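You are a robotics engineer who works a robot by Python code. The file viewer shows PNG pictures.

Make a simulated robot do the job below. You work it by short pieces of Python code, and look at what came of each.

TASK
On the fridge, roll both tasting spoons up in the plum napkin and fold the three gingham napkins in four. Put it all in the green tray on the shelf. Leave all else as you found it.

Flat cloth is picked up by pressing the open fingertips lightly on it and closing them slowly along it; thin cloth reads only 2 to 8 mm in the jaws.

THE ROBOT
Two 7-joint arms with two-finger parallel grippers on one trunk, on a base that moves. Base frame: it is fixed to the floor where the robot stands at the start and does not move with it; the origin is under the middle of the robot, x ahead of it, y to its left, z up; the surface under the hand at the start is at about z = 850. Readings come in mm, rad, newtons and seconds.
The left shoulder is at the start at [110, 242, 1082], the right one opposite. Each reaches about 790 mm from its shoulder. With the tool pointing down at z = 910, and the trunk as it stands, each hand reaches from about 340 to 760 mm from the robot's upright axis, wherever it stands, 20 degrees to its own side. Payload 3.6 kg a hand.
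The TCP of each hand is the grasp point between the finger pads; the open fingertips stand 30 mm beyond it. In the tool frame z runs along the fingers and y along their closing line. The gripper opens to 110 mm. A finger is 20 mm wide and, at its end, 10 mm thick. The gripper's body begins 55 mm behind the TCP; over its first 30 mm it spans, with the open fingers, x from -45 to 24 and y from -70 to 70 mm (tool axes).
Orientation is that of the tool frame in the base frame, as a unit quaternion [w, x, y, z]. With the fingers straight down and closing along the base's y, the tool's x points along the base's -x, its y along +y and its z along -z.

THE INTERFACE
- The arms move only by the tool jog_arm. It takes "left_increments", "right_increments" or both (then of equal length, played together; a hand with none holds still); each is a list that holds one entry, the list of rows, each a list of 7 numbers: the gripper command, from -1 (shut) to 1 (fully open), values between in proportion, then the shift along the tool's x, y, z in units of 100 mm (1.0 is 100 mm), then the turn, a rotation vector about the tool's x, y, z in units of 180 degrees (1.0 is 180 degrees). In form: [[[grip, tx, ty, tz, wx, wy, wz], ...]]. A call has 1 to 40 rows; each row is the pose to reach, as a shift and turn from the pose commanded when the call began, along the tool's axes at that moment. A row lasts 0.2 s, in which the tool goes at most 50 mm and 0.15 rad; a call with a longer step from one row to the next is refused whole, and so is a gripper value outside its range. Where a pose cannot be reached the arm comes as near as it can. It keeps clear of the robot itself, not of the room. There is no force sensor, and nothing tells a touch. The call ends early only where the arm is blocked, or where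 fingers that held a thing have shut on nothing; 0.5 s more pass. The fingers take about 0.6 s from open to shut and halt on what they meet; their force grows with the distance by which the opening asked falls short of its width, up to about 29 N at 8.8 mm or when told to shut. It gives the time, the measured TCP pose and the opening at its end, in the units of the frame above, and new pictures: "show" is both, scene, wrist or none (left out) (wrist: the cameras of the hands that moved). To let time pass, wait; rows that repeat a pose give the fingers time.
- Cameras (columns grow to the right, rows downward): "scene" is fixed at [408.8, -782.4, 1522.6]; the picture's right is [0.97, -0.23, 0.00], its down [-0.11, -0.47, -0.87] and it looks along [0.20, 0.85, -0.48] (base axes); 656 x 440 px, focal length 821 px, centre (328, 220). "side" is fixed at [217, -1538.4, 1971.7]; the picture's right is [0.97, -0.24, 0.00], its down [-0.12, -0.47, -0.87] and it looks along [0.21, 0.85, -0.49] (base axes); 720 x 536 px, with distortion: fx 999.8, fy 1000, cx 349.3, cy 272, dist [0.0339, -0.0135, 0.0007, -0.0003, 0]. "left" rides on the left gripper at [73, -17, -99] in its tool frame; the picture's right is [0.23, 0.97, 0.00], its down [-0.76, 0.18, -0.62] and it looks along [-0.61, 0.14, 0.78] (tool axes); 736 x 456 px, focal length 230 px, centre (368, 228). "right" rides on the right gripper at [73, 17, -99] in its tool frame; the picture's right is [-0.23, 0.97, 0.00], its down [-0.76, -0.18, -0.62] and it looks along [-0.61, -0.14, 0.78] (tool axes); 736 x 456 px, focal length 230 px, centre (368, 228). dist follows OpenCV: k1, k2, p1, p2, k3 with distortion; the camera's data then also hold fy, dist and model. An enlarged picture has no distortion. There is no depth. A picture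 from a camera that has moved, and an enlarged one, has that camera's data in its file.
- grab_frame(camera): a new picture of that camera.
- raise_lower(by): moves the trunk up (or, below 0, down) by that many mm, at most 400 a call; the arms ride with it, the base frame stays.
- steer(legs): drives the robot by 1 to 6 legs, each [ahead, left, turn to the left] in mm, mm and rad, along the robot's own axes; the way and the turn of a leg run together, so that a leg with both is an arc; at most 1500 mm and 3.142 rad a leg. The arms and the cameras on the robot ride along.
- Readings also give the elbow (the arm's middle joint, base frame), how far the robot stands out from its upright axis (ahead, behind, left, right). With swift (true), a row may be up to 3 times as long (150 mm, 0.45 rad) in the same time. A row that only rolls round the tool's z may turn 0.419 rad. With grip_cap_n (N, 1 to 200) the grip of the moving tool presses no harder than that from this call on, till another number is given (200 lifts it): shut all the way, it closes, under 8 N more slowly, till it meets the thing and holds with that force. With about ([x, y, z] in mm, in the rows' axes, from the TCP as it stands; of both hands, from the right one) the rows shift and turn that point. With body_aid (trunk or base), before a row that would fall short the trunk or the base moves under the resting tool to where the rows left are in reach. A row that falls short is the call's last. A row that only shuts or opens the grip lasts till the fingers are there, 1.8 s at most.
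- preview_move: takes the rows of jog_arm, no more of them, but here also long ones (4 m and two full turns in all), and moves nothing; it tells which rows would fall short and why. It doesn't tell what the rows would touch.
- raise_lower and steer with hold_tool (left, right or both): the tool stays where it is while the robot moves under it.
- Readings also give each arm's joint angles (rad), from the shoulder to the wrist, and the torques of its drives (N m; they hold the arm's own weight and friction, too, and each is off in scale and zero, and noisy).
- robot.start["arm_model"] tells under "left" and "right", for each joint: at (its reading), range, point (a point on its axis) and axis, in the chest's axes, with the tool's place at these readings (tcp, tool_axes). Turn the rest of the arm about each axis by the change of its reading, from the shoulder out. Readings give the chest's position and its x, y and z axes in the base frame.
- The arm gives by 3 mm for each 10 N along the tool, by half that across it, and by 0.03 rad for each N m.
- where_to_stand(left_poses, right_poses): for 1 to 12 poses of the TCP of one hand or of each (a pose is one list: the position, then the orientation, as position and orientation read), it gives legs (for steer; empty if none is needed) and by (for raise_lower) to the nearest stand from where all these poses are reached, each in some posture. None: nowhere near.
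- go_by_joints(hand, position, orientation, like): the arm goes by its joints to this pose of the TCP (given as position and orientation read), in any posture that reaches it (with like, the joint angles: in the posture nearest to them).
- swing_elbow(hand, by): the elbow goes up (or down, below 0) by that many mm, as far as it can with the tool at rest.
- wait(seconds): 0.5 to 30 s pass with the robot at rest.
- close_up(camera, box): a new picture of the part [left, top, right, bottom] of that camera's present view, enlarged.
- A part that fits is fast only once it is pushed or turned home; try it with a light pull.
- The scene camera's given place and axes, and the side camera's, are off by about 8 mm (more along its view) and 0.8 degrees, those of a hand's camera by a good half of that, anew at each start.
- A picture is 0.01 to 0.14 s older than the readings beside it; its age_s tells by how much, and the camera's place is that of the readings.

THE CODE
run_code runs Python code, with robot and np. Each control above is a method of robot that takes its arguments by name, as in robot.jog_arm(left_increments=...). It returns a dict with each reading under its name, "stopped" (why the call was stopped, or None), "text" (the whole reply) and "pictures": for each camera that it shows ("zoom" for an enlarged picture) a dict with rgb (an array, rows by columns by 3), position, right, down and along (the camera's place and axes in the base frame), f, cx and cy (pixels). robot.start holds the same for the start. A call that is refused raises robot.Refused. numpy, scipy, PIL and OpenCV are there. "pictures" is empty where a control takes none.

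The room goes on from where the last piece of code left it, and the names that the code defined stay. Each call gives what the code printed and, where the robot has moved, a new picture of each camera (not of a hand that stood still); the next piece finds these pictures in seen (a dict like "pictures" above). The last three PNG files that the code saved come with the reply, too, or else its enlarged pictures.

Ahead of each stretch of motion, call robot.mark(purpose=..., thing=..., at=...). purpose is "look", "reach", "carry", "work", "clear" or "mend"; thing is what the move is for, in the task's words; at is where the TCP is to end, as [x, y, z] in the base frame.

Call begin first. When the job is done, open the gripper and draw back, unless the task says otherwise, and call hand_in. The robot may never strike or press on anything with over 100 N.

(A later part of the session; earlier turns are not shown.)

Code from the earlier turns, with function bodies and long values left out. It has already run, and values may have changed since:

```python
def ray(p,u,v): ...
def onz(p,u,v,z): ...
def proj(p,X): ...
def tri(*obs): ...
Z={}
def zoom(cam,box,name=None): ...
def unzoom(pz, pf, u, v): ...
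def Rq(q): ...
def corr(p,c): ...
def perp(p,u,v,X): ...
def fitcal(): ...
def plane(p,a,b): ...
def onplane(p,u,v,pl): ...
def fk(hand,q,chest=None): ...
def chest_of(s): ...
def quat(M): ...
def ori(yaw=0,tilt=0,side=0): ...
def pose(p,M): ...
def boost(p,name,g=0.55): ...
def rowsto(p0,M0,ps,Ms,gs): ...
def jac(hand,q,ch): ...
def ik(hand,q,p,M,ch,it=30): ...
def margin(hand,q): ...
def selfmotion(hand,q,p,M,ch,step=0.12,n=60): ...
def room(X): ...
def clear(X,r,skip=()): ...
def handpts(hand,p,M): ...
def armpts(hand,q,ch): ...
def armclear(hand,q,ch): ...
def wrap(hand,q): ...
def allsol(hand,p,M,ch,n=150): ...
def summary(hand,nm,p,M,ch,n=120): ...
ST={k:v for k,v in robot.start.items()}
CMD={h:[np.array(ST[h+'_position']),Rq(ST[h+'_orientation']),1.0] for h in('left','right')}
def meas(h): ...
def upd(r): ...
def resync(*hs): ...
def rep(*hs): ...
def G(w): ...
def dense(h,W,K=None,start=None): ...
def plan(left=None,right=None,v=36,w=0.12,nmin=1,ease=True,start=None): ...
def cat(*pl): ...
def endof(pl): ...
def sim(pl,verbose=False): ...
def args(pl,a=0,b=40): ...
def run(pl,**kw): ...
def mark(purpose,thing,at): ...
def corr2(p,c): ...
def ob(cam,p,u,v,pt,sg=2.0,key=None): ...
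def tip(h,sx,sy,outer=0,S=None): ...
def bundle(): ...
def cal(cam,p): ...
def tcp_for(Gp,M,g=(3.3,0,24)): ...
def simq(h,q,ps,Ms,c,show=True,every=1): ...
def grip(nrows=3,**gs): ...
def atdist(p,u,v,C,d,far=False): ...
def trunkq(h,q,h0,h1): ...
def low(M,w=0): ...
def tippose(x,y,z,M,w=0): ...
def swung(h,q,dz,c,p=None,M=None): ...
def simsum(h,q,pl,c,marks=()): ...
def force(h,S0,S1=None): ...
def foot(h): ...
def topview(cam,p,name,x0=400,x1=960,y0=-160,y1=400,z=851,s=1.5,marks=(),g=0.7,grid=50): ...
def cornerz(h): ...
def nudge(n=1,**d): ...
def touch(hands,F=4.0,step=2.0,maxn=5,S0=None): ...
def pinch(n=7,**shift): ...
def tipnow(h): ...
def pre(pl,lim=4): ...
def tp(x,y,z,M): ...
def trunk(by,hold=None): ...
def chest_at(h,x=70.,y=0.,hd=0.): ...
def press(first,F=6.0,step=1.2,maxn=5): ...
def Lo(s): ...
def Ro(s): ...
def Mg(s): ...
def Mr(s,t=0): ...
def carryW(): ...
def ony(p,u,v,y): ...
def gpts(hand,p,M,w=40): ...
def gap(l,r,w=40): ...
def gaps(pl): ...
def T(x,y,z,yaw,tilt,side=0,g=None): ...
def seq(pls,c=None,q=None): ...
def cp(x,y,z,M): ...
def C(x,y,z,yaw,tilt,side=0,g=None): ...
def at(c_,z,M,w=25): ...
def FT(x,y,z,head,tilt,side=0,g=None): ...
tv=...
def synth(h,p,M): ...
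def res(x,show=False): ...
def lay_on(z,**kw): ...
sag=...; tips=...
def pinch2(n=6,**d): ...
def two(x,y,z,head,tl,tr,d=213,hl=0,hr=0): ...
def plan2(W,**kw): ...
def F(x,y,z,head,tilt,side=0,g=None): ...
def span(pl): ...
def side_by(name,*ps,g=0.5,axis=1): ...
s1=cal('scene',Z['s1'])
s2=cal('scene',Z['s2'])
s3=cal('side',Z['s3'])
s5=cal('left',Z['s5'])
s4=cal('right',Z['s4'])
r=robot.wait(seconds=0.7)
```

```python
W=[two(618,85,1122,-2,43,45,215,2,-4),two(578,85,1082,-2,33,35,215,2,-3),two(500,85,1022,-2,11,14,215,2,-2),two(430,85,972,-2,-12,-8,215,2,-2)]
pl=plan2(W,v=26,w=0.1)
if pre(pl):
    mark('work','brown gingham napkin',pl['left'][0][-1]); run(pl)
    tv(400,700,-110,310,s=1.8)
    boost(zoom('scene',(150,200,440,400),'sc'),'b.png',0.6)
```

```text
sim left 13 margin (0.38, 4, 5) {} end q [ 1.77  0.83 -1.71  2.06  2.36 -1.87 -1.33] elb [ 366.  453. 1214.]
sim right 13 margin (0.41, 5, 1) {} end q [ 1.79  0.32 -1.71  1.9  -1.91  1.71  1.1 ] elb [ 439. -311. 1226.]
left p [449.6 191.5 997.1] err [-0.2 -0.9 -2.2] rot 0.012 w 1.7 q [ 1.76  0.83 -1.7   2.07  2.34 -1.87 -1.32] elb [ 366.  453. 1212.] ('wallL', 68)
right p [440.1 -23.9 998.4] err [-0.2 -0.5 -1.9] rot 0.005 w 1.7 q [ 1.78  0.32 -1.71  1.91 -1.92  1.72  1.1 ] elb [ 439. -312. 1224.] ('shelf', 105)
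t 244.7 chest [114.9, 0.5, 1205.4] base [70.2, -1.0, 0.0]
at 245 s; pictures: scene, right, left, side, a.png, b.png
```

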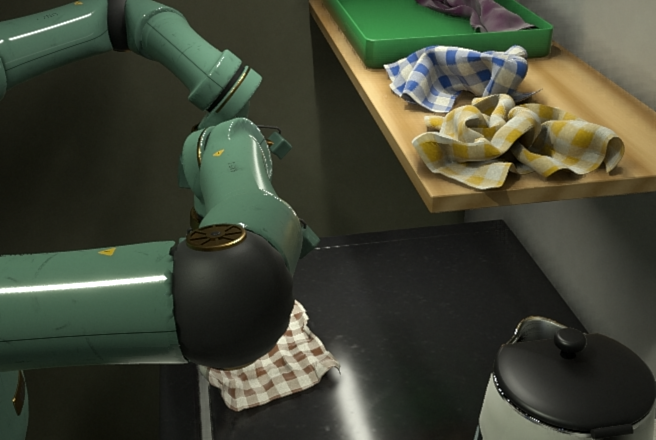

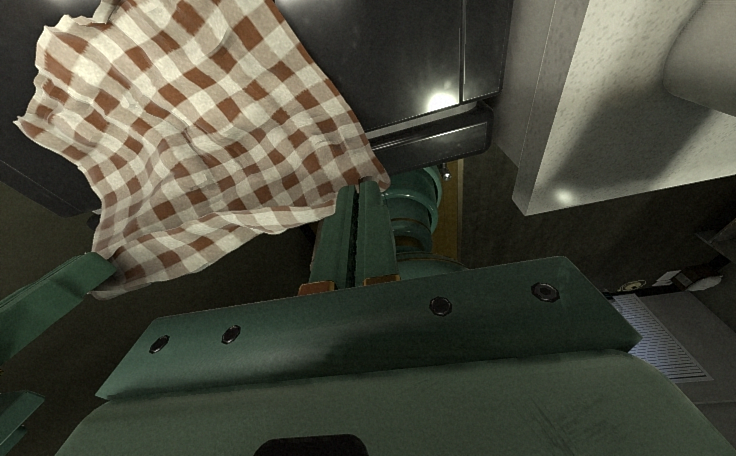

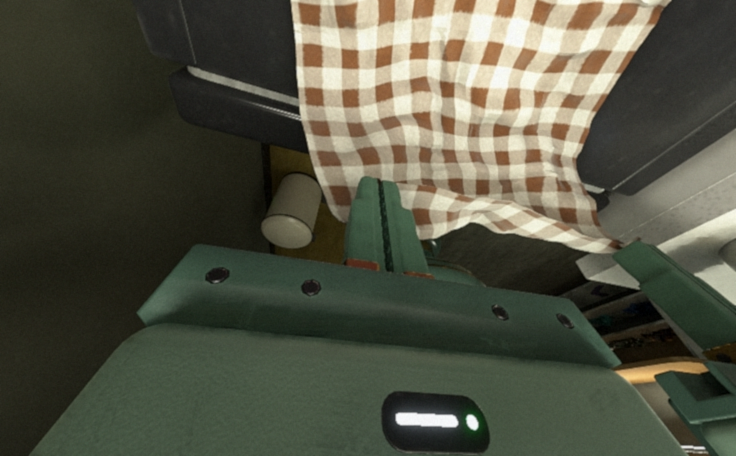

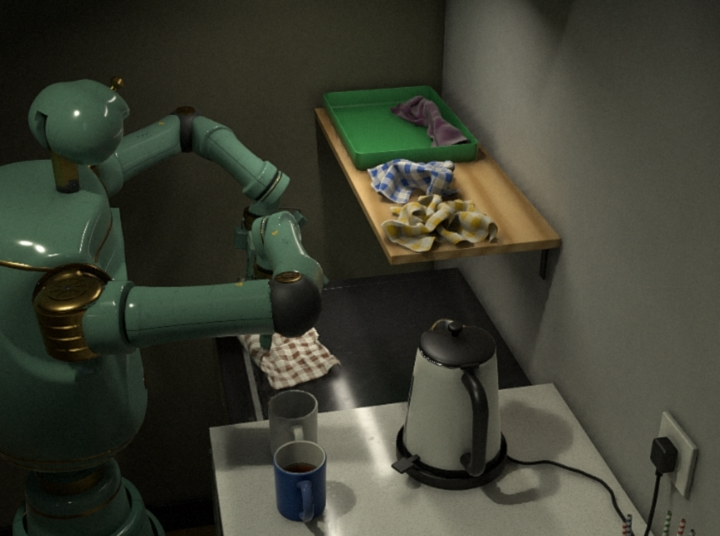

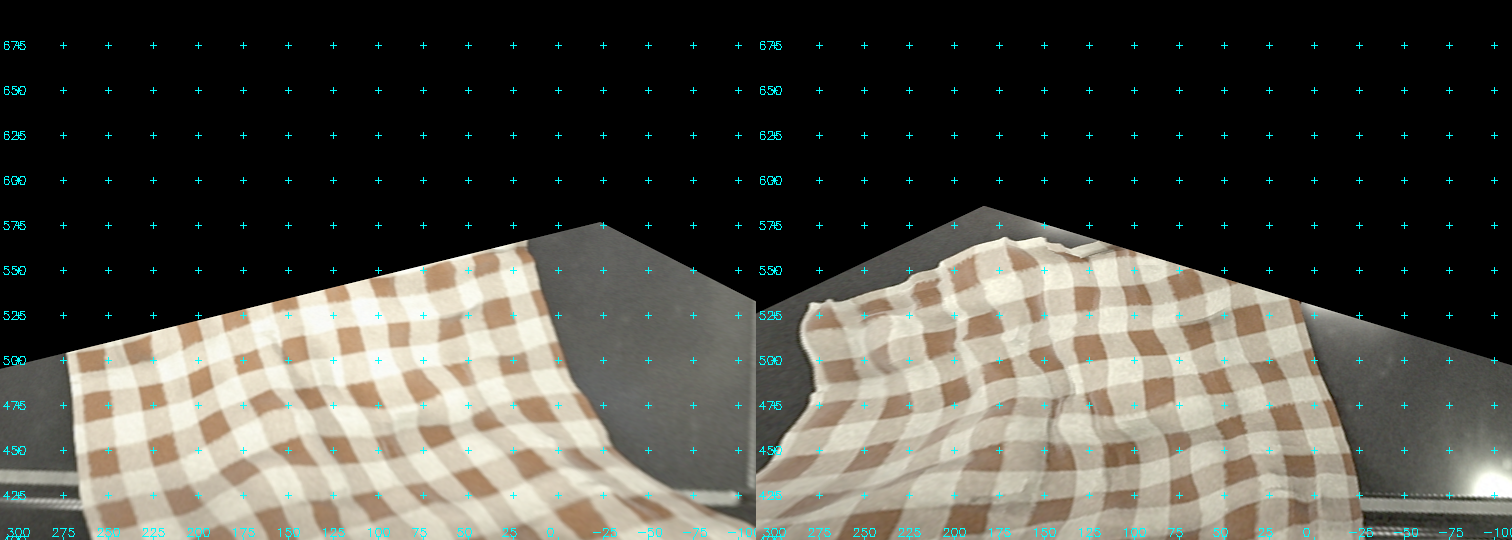

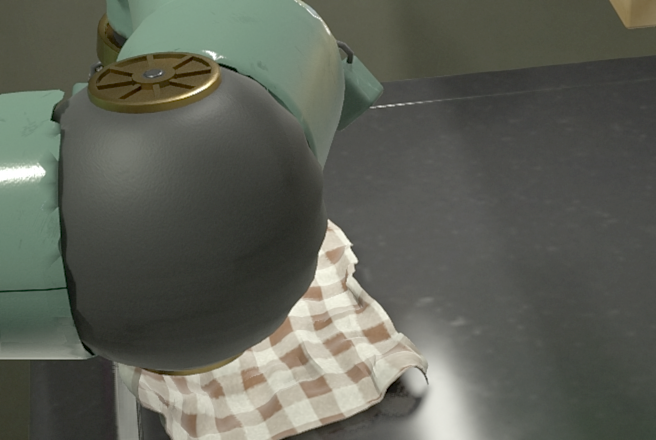

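```python
side_by('a.png',zoom('scene',(270,290,360,400),'s1'),zoom('right',(0,0,160,150),'s2'),g=0.6)
topview('scene',Z['sc'],'b.png',400,700,-110,310,z=851,s=1.8,grid=25,g=0.6)
```

```text
at 245 s; pictures: a.png, b.png
```

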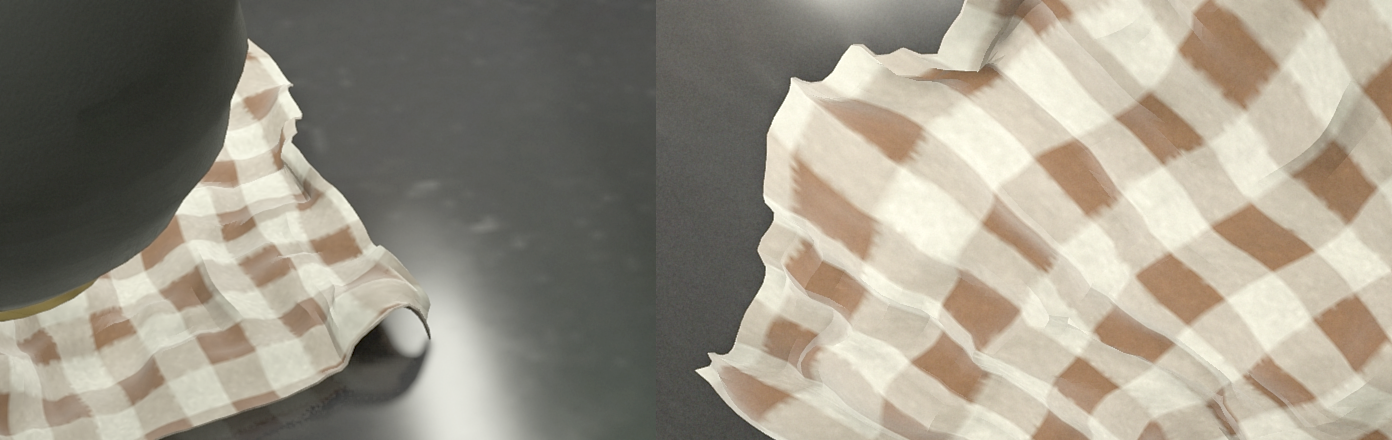

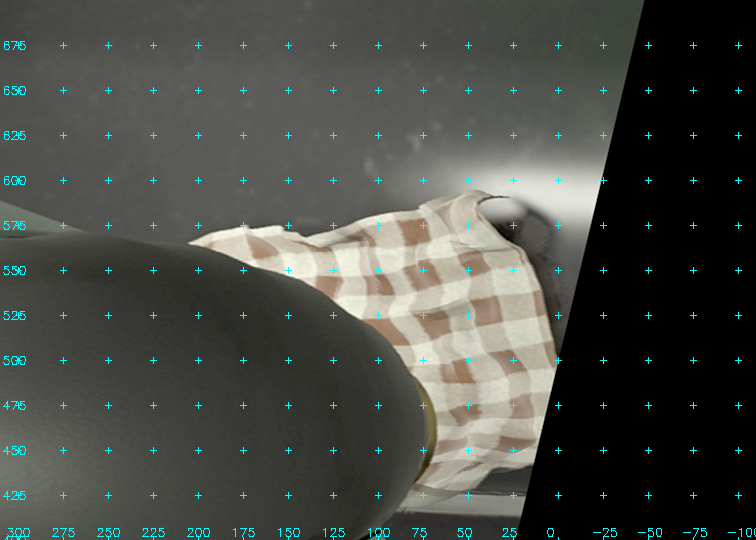

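```python
W=[two(446,112,976,6,-6,-2,216,1,-2),two(490,134,964,11,5,10,217,1,-2),two(530,143,928,11.3,14,20,218,1,-2),two(547,147,888,11.3,19,26,218,1,-2)]
pl=plan2(W,v=22,w=0.1); print(span(pl),gaps(pl))
if pre(pl):
    mark('work','brown gingham napkin',two(551,148,856,11.3,20,28,218)[0][0]); run(pl)
    tv(400,660,-60,330,s=1.9)
    boost(zoom('scene',(170,230,400,420),'sc'),'b.png',0.6)
```

```text
[215, 216, 216, 217, 217, 218, 218, 218, 218, 218, 218] 74.0
sim left 11 margin (0.32, 4, 3) {'wallL': (31, 5)} end q [ 1.51  0.99 -1.7   2.11  1.46 -1.58 -1.23] elb [ 326.  487. 1162.]
sim right 11 margin (0.38, 5, 10) {} end q [ 1.7   0.09 -1.92  1.64 -2.48  1.39  1.17] elb [ 447. -243. 1191.]
left p [525.2 253.1 917.6] err [-0.1 -0.7 -2. ] rot 0.005 w 1.7 q [ 1.52  0.99 -1.73  2.12  1.44 -1.56 -1.22] elb [ 327.  486. 1164.] ('wallL', 37)
right p [564.   39.7 917.9] err [-0.2  0.3 -1.4] rot 0.003 w 1.7 q [ 1.7   0.09 -1.94  1.64 -2.47  1.38  1.18] elb [ 447. -242. 1193.] ('shelf', 101)
t 247.6 chest [115.1, 0.3, 1204.9] base [70.3, -1.0, 0.0]
at 248 s; pictures: scene, right, left, side, a.png, b.png
```

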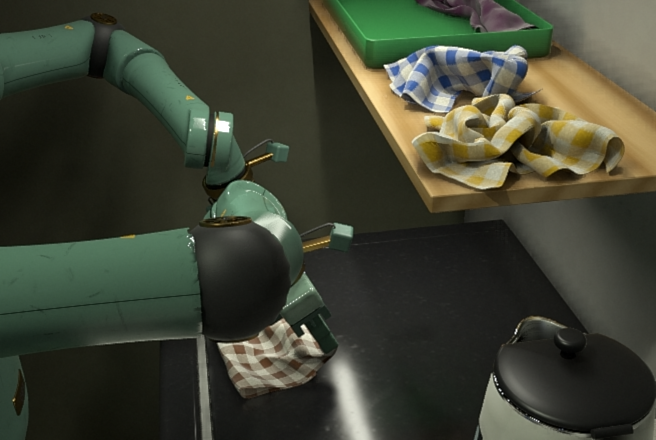

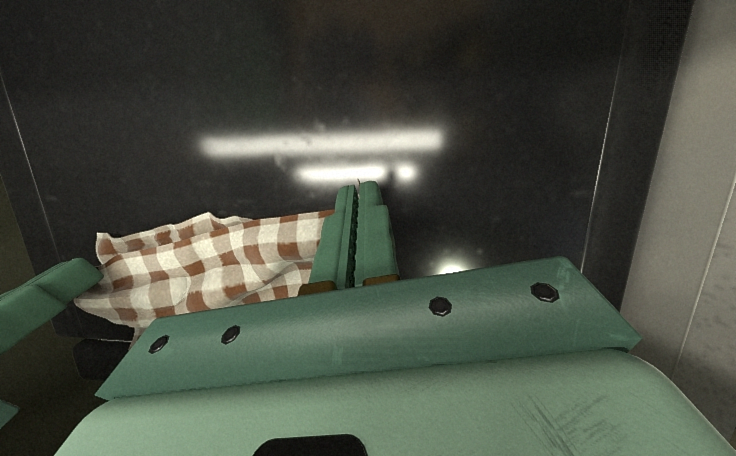

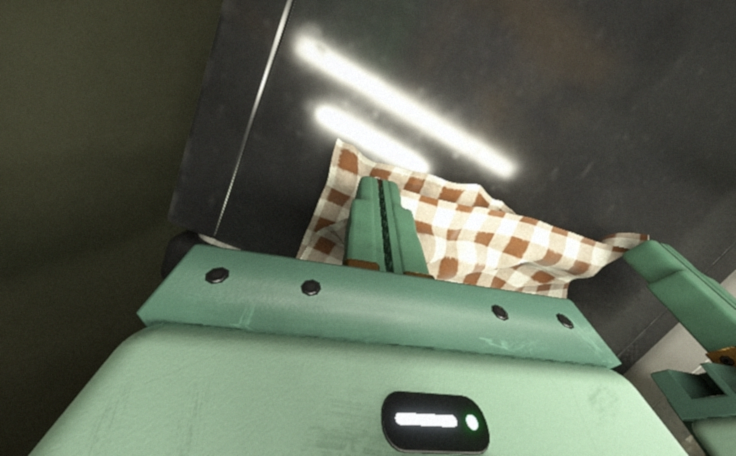

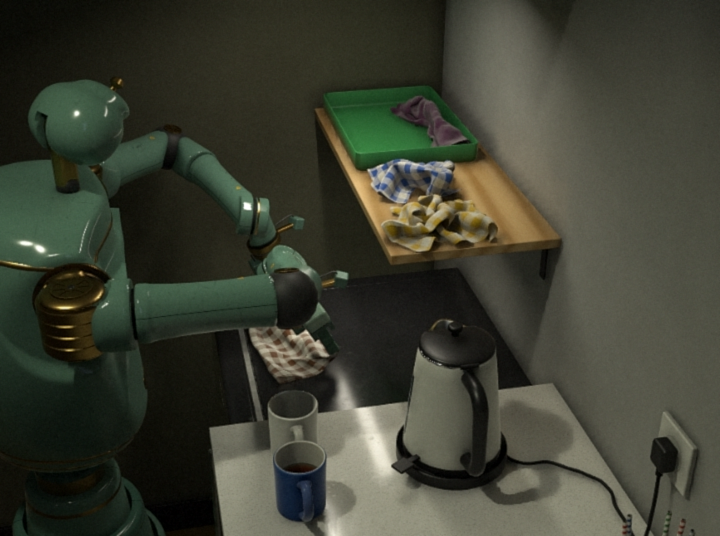

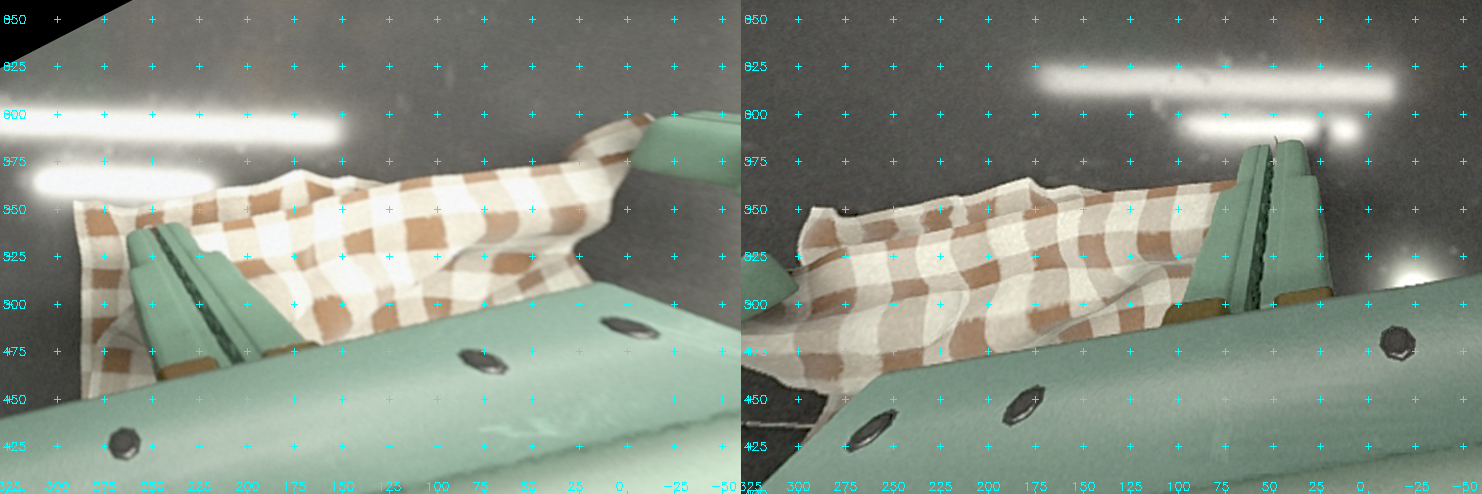

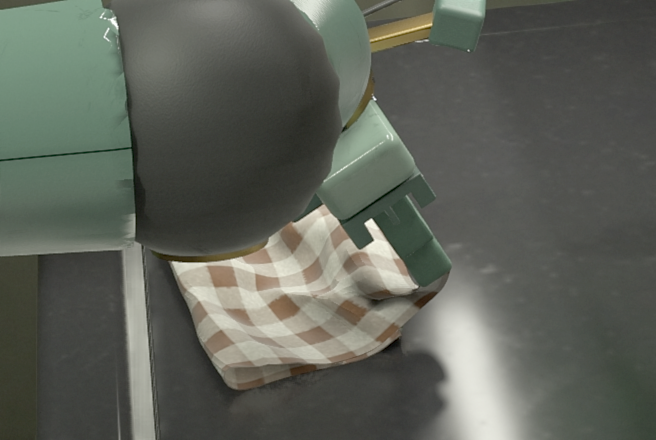

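```python
side_by('a.png',zoom('scene',(255,325,355,405),'s1'),zoom('left',(500,200,680,310),'s2'),g=0.5)
side_by('b.png',zoom('right',(220,160,420,310),'s3'),zoom('left',(290,125,470,245),'s4'),g=0.6)
topview('scene',Z['sc'],'c.png',400,660,-60,200,z=851,s=2.5,grid=25,g=0.6)
```

```text
at 248 s; pictures: a.png, b.png, c.png
```

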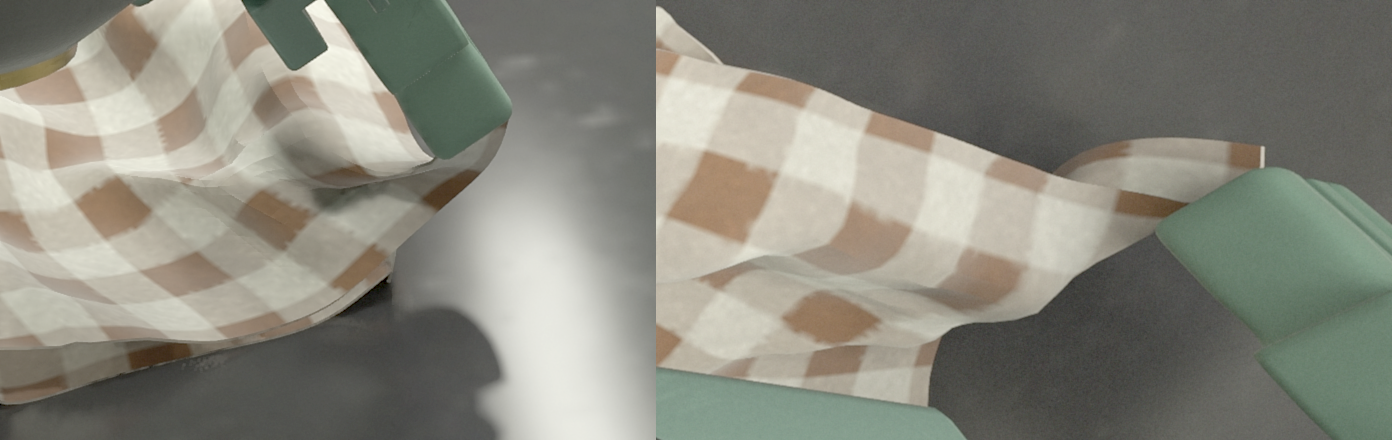

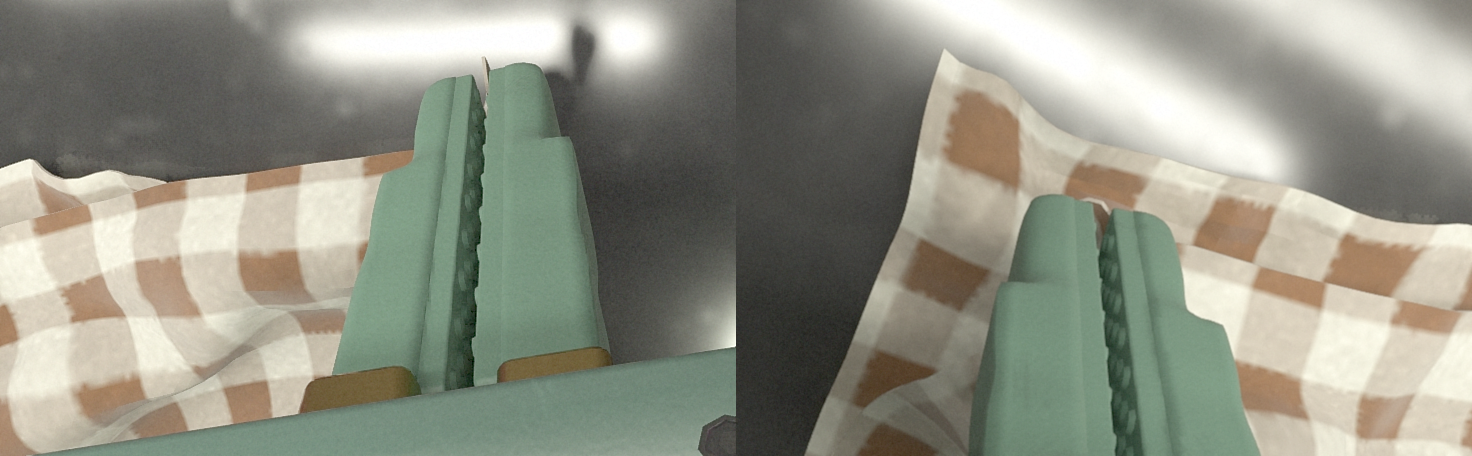

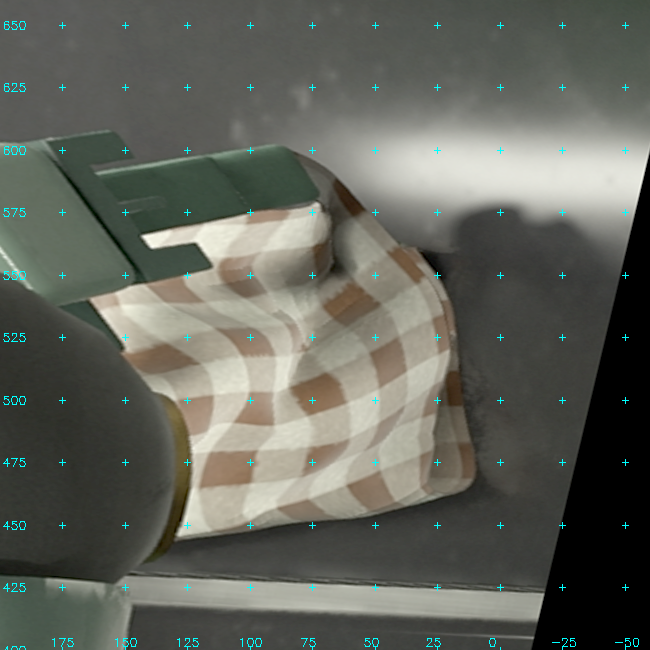

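```python
L1=F(539,259,850,11,21); R1=F(580,42,854,9,28)
pl=plan(left=[F(535,257,868,11.5,20),L1],right=[F(578,41,870,9,27),R1],v=14)
e=np.array([-0.18,0.984,0])
po=plan(left=[(L1[0]+e*1,None,G(8)),(L1[0]+e*13+[0,0,1],None,G(32))],right=[(R1[0]-e*1,None,G(8)),(R1[0]-e*13+[0,0,1],None,G(32))],start=endof(pl),nmin=4,ease=False)
pu=plan(left=[F(540,268,880,11,20,0,G(34)),F(550,262,950,8,14,0,G(34))],right=[F(583,28,884,9,26,0,G(34)),F(575,5,950,6,18,0,G(34))],start=endof(po),v=30)
if pre(cat(pl,po,pu)):
    run(pl); mark('clear','brown gingham napkin',pu['left'][0][-1]); run(cat(po,pu))
    tv(390,650,-40,330,s=2.0)
    boost(zoom('scene',(170,230,400,420),'sc'),'b.png',0.6)
```

```text
sim left 14 margin (0.42, 4, 0) {'wallL': (33, 8)} end q [ 1.68  0.98 -1.67  2.    1.78 -1.65 -1.45] elb [ 332.  485. 1196.]
sim right 14 margin (0.31, 5, 8) {'shelf': (35, 13)} end q [ 1.83  0.19 -1.85  1.63 -2.2   1.47  0.98] elb [ 445. -272. 1235.]
left p [537.7 257.1 880.6] err [ 0.1 -1.6 -1. ] rot 0.01 w 1.7 q [ 1.43  0.96 -1.74  2.03  1.29 -1.46 -1.27] elb [ 328.  481. 1144.] ('wallL', 42)
right p [575.1  40.7 885.8] err [ 0.3 -0.5  0.6] rot 0.008 w 1.7 q [ 1.63  0.07 -1.97  1.57 -2.56  1.32  1.23] elb [ 446. -236. 1169.] ('fridge', 68)
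t 249.0 chest [114.2, 0.3, 1205.0] base [70.2, -1.0, 0.0]
left p [551.7 261.2 979.2] err [-0.7 -1.1 -2.3] rot 0.01 w 32.3 q [ 1.66  0.98 -1.65  2.    1.77 -1.65 -1.44] elb [ 331.  485. 1192.] ('wallL', 37)
right p [575.6   4.4 980.1] err [ 0.4 -0.6 -1.5] rot 0.006 w 32.3 q [ 1.82  0.19 -1.84  1.64 -2.22  1.48  0.98] elb [ 445. -274. 1231.] ('shelf', 37)
t 252.0 chest [115.2, 0.0, 1204.8] base [70.3, -1.0, 0.0]
at 252 s; pictures: scene, right, left, side, a.png, b.png
```

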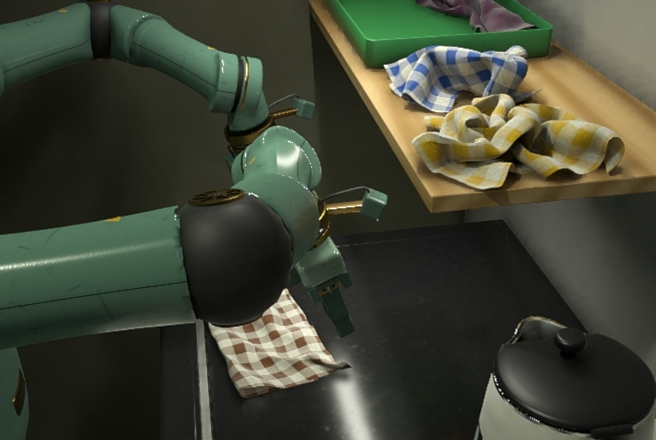

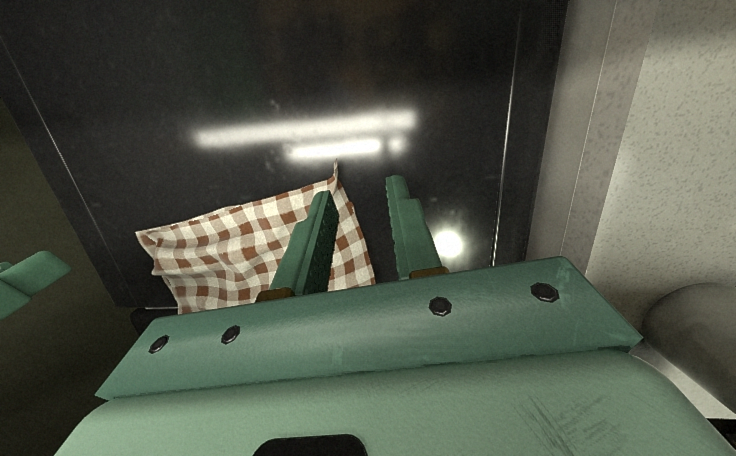

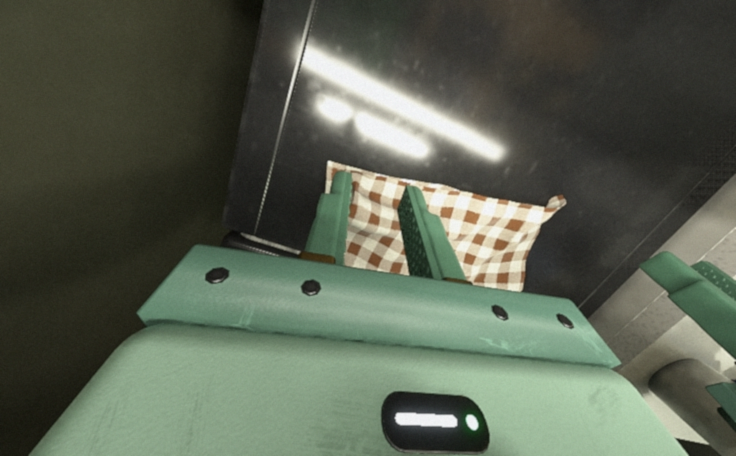

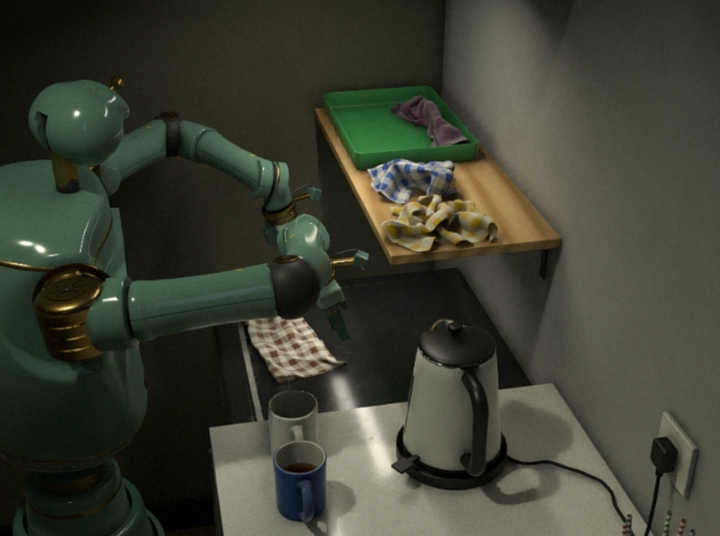

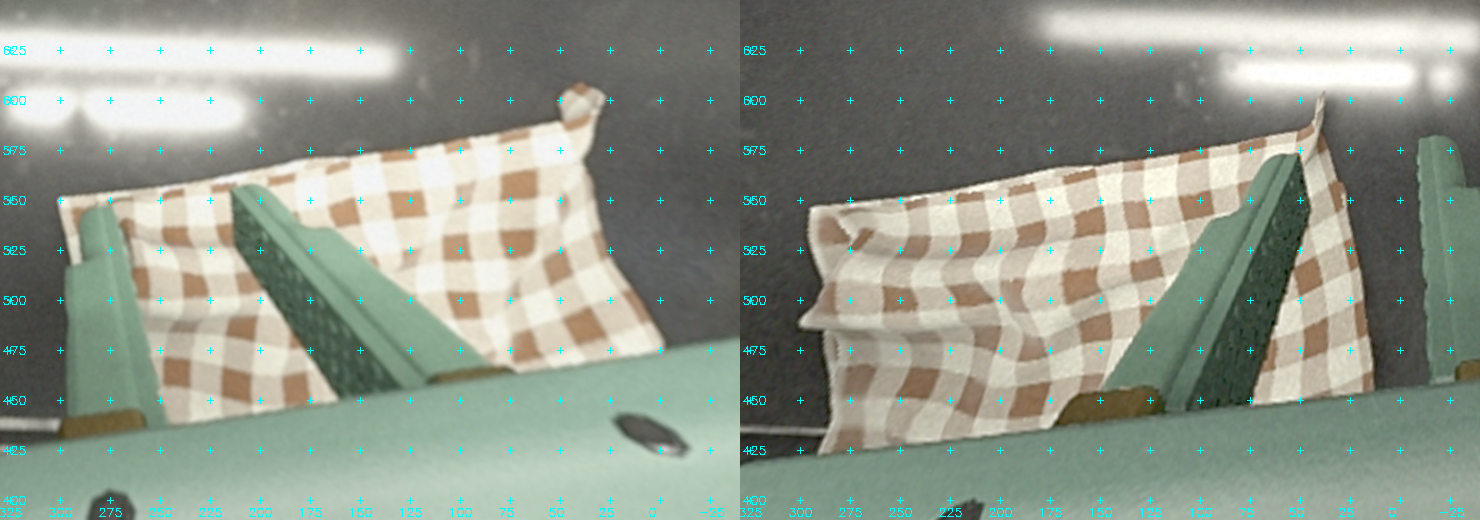

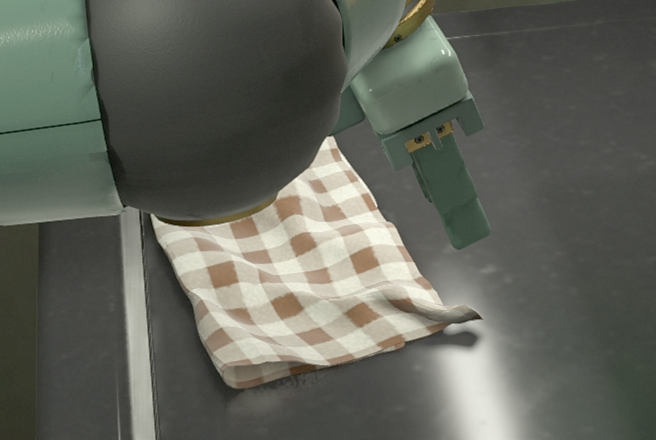

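```python
side_by('a.png',zoom('scene',(285,345,360,395),'s1'),zoom('side',(285,345,350,395),'s2'),g=0.5)
side_by('b.png',zoom('right',(300,150,400,250),'s3'),zoom('right',(120,200,230,300),'s4'),g=0.6)
side_by('c.png',zoom('left',(490,180,590,260),'s5'),g=0.6)
```

```text
at 252 s; pictures: a.png, b.png, c.png
```

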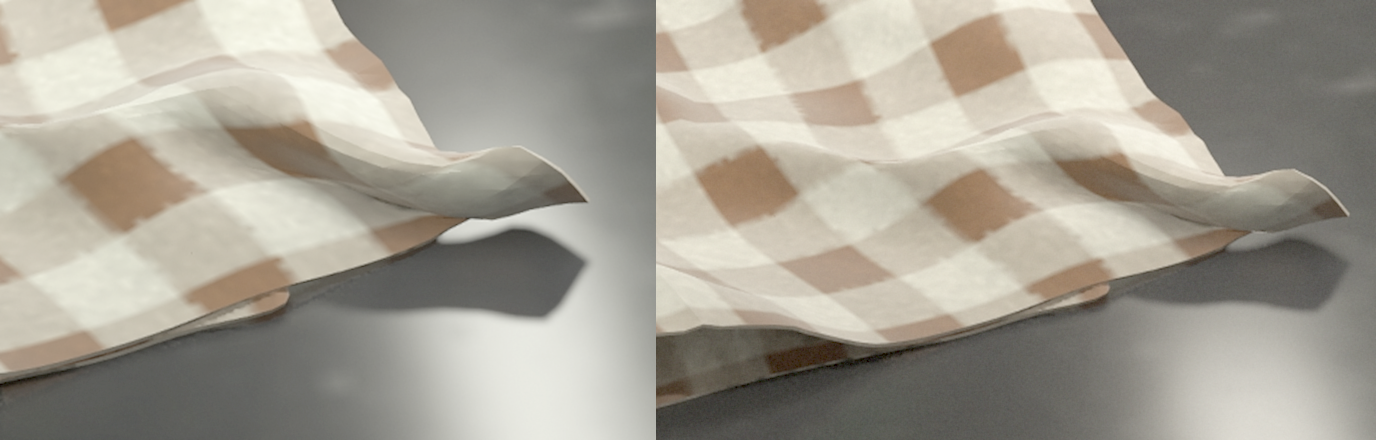

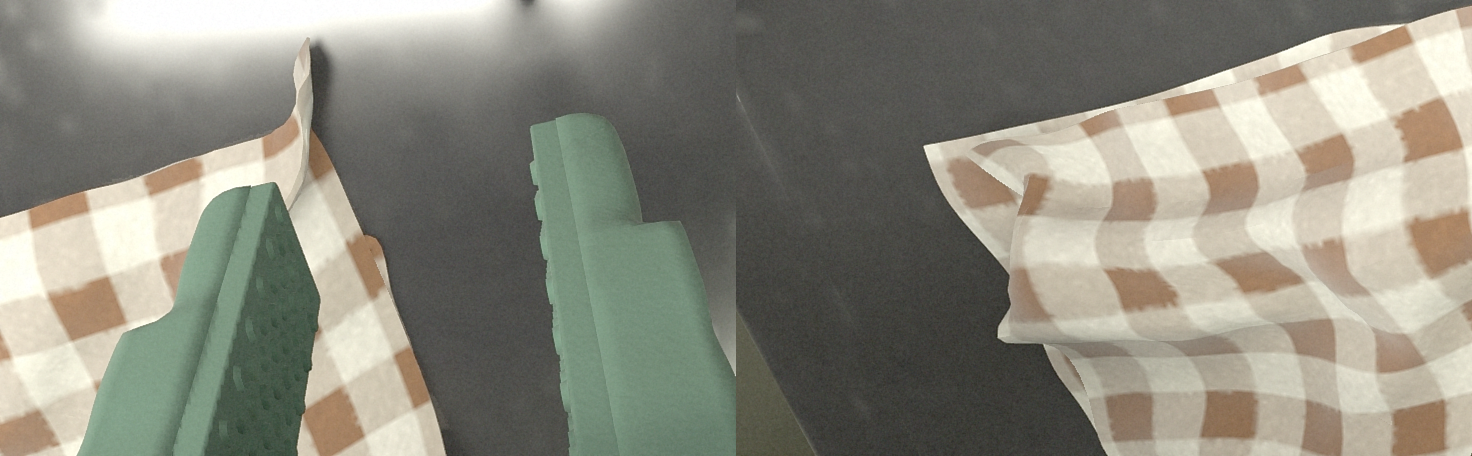

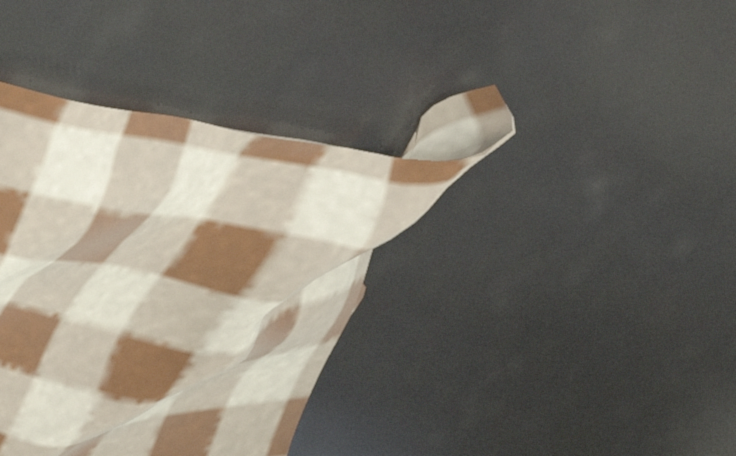

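```python
pl=plan(left=[F(510,180,915,8,20,0,G(32)),F(497,157,868,8,21,0,G(32)),F(497,156,846.5,8,21,0,G(32))],
        right=[F(580,-50,958,8,20),F(585,-80,962,12,22),F(585,-85,962,12,22)],v=28)
print(gaps(pl))
if pre(pl):
    mark('reach','brown gingham napkin',pl['left'][0][-1]); run(pl); sag()
    tv(390,650,-40,330,s=2.0); tips('b.png',('left',),(230,100,560,300))
```

```text
97.3
sim left 8 margin (0.32, 4, 4) {'wallL': (42, 0)} end q [ 1.45  0.7  -1.81  2.13  1.31 -1.66 -0.93] elb [ 381.  422. 1131.]
sim right 8 margin (0.6, 5, 5) {'shelf': (21, 7)} end q [ 1.87  0.49 -1.88  1.86 -2.26  1.38  0.86] elb [ 420. -365. 1242.]
left p [496.5 154.2 879.8] err [ 0.9 -1.6  1.7] rot 0.008 w 32.3 q [ 1.46  0.7  -1.82  2.13  1.31 -1.66 -0.91] elb [ 382.  420. 1134.] ('fridge', 70)
right p [582.7 -86.4 991.4] err [-0.4 -1.  -2.2] rot 0.008 w 32.3 q [ 1.87  0.49 -1.9   1.86 -2.26  1.36  0.87] elb [ 420. -364. 1244.] ('shelf', 23)
t 254.1 chest [113.9, -0.2, 1206.0] base [70.2, -1.0, 0.0]
left cmd 846.5 meas 848.2
right cmd 962.0 meas 959.7
at 254 s; pictures: scene, right, left, side, a.png, b.png
```

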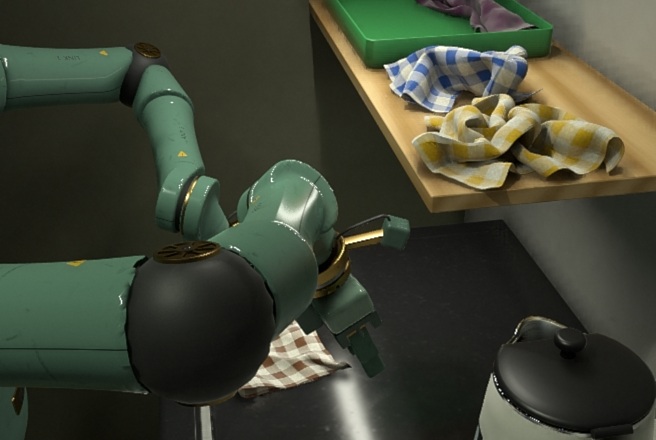

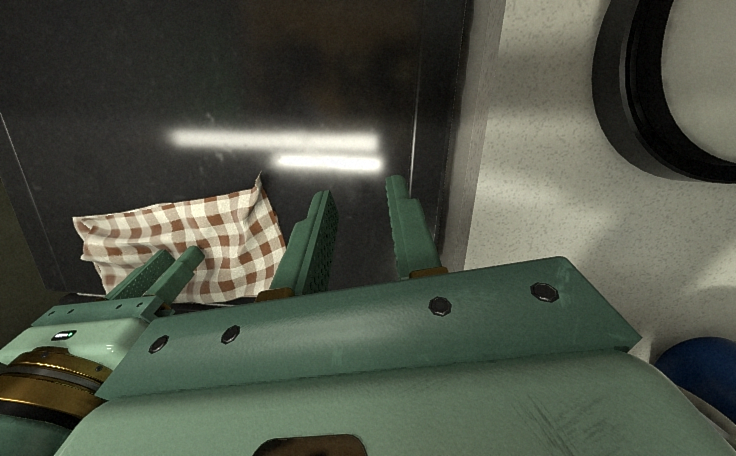

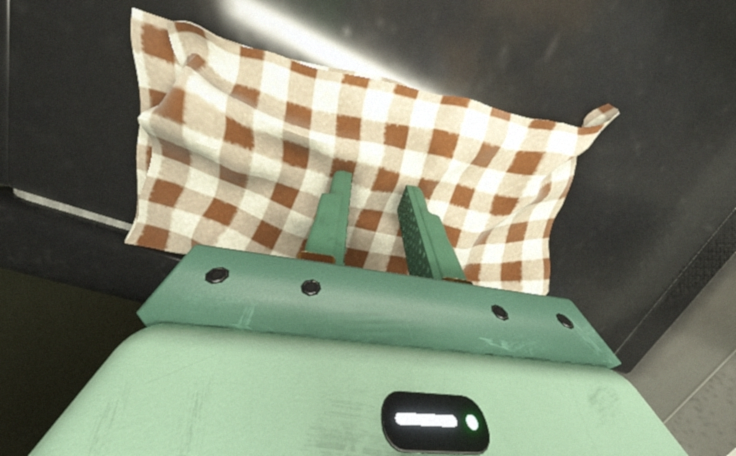

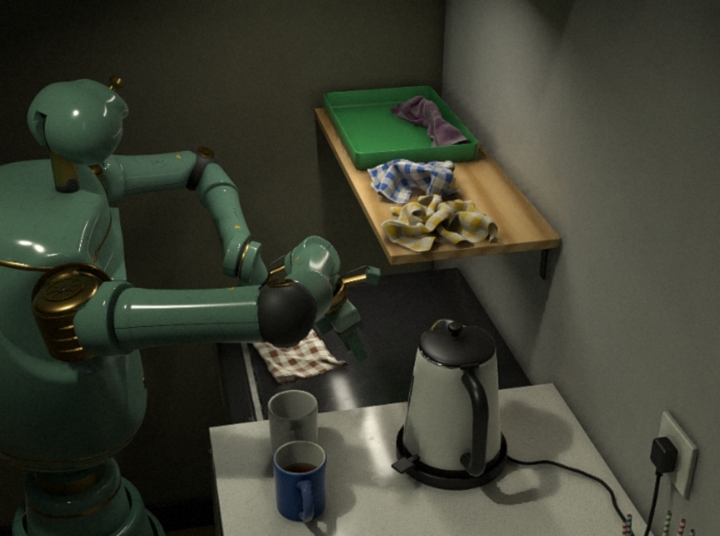

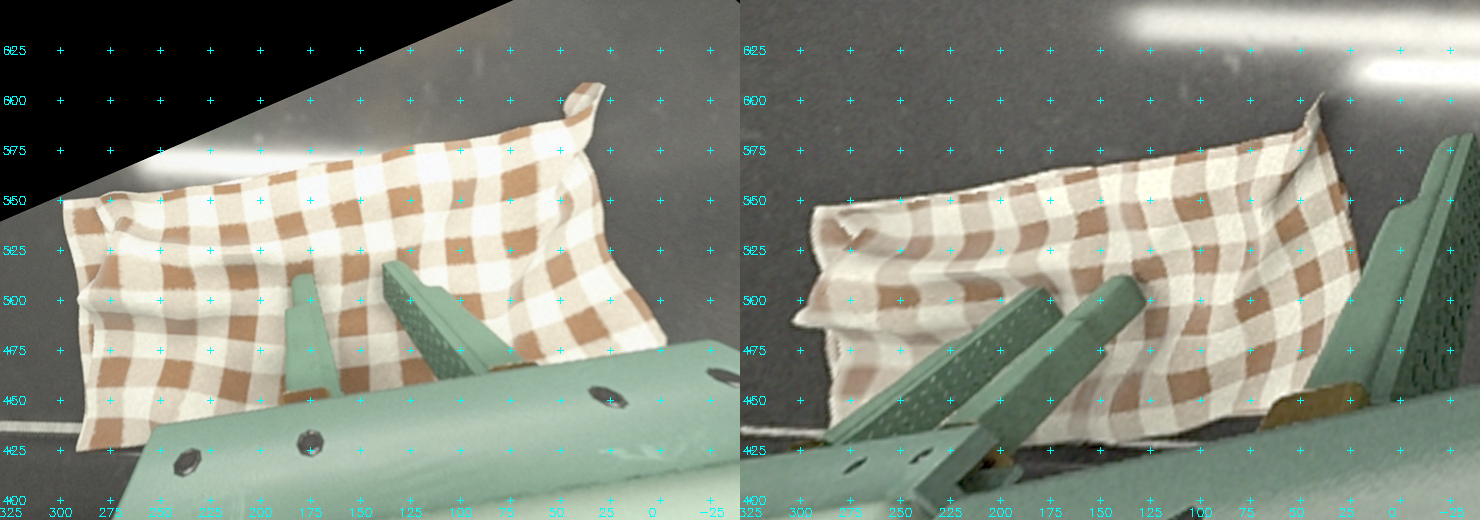

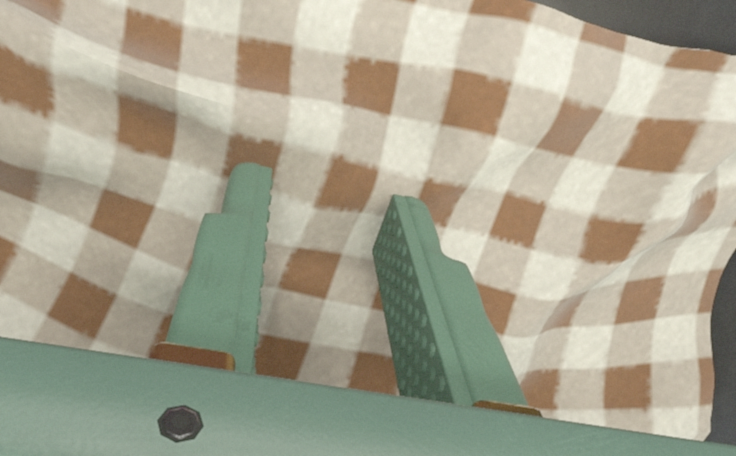

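```python
pinch2(left=(-2.0,[0,1,0])); sag()
if ST['left_grip_width']>2.9:
    pl=plan(left=[F(498,162,875,8,21),F(505,185,925,5,21)],v=20)
    if pre(pl):
        mark('work','brown gingham napkin',pl['left'][0][-1]); run(pl)
side_by('a.png',zoom('right',(30,150,330,340),'s3'),zoom('left',(180,60,600,320),'s4'),g=0.6)
```

```text
left p [496.  154.4 879.7] err [ 0.4 -2.4  3.6] rot 0.013 w 5.9 q [ 1.46  0.7  -1.82  2.13  1.3  -1.66 -0.91] elb [ 382.  420. 1134.] ('fridge', 69)
t 260.7 chest [113.5, -0.3, 1205.8] base [70.3, -1.0, 0.0]
left cmd 844.5 meas 848.1
right cmd 962.0 meas 960.1
sim left 6 margin (0.28, 4, 5) {} end q [ 1.63  0.84 -1.74  2.23  1.53 -1.68 -1.08] elb [ 361.  454. 1182.]
left p [504.  184.2 954.5] err [ 0.4 -0.7 -2.1] rot 0.011 w 2.0 q [ 1.62  0.84 -1.74  2.24  1.52 -1.69 -1.05] elb [ 363.  454. 1180.] ('wallL', 67)
t 262.3 chest [114.7, 0.4, 1205.8] base [70.2, -1.0, 0.0]
at 262 s; pictures: scene, left, side, a.png
```

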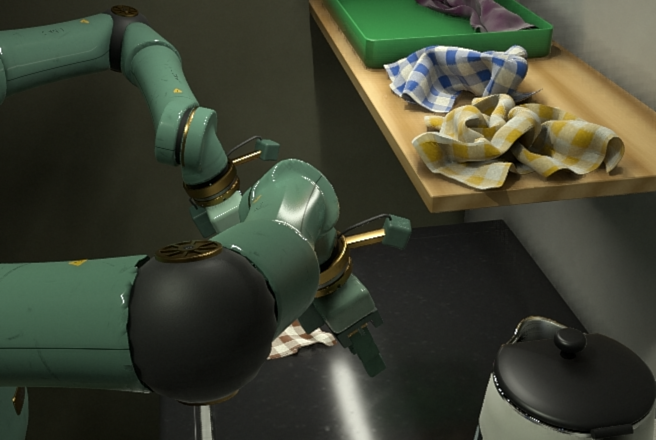

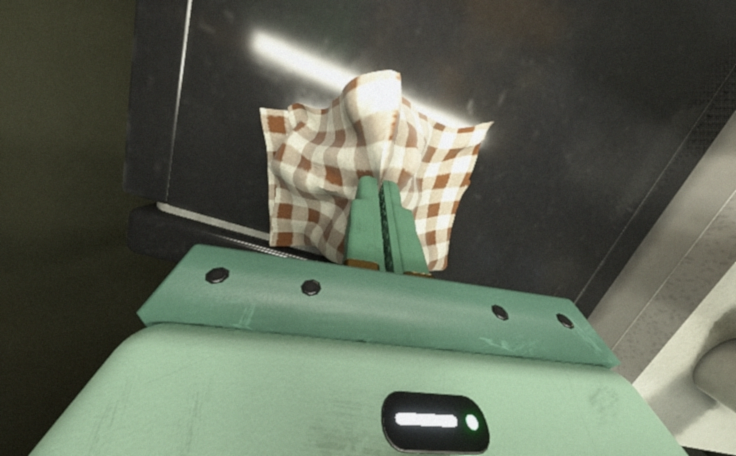

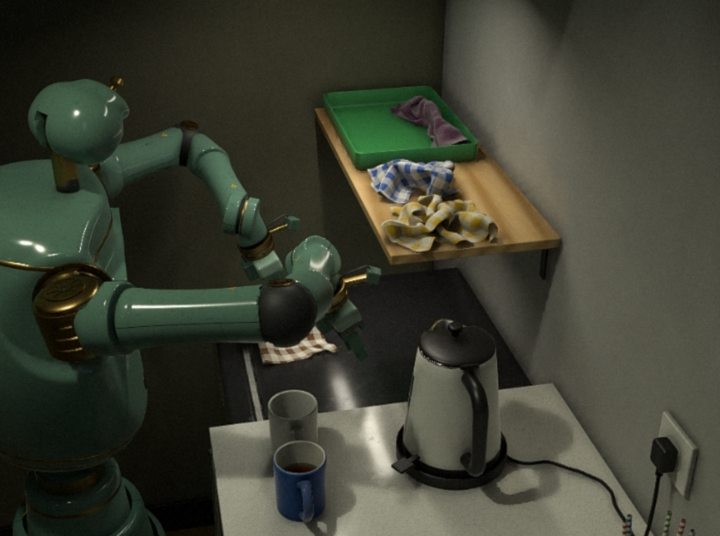

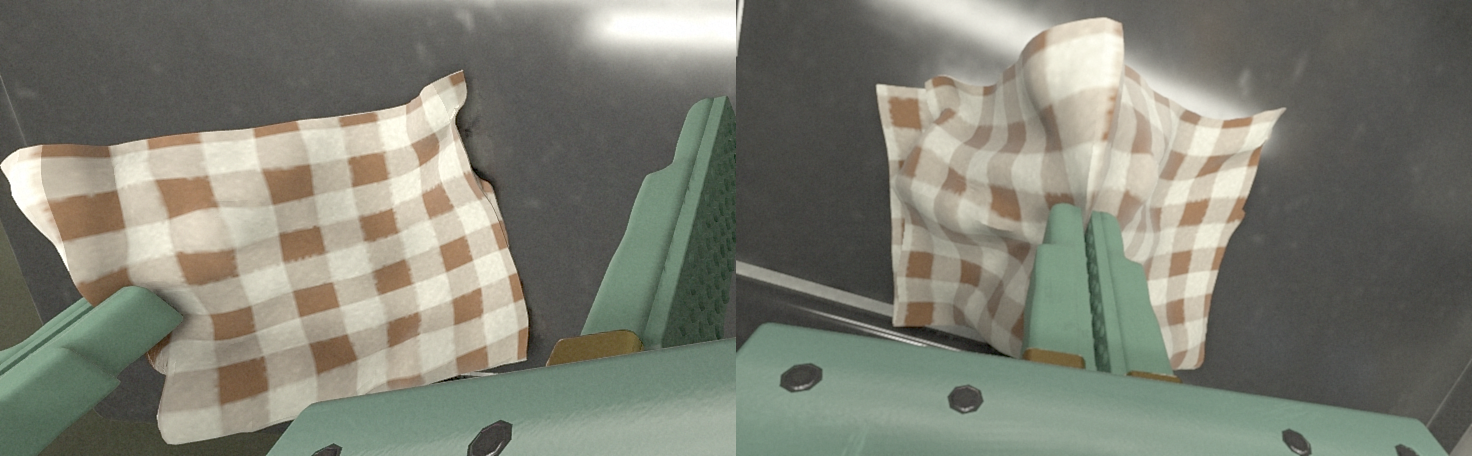

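```python
pl=plan(left=[F(520,205,965,2,21),F(535,228,1004,-2,21)],v=22)
if pre(pl):
    run(pl)
side_by('a.png',zoom('right',(0,130,300,330),'s3'),zoom('left',(220,40,560,290),'s4'),g=0.6)
side_by('b.png',zoom('side',(235,240,345,380),'s1'),g=0.55)
```

```text
sim left 6 margin (0.28, 4, 0) {'wallL': (37, 5)} end q [ 1.78  0.99 -1.63  2.17  1.78 -1.69 -1.45] elb [ 330.  486. 1217.]
left p [ 532.9  228.2 1033.4] err [-0.7  0.2 -2.2] rot 0.007 w 2.0 q [ 1.77  0.99 -1.62  2.18  1.77 -1.69 -1.44] elb [ 329.  486. 1215.] ('wallL', 36)
t 264.1 chest [114.8, 0.4, 1205.8] base [70.3, -1.0, 0.0]
at 265 s; pictures: scene, left, side, a.png, b.png
```

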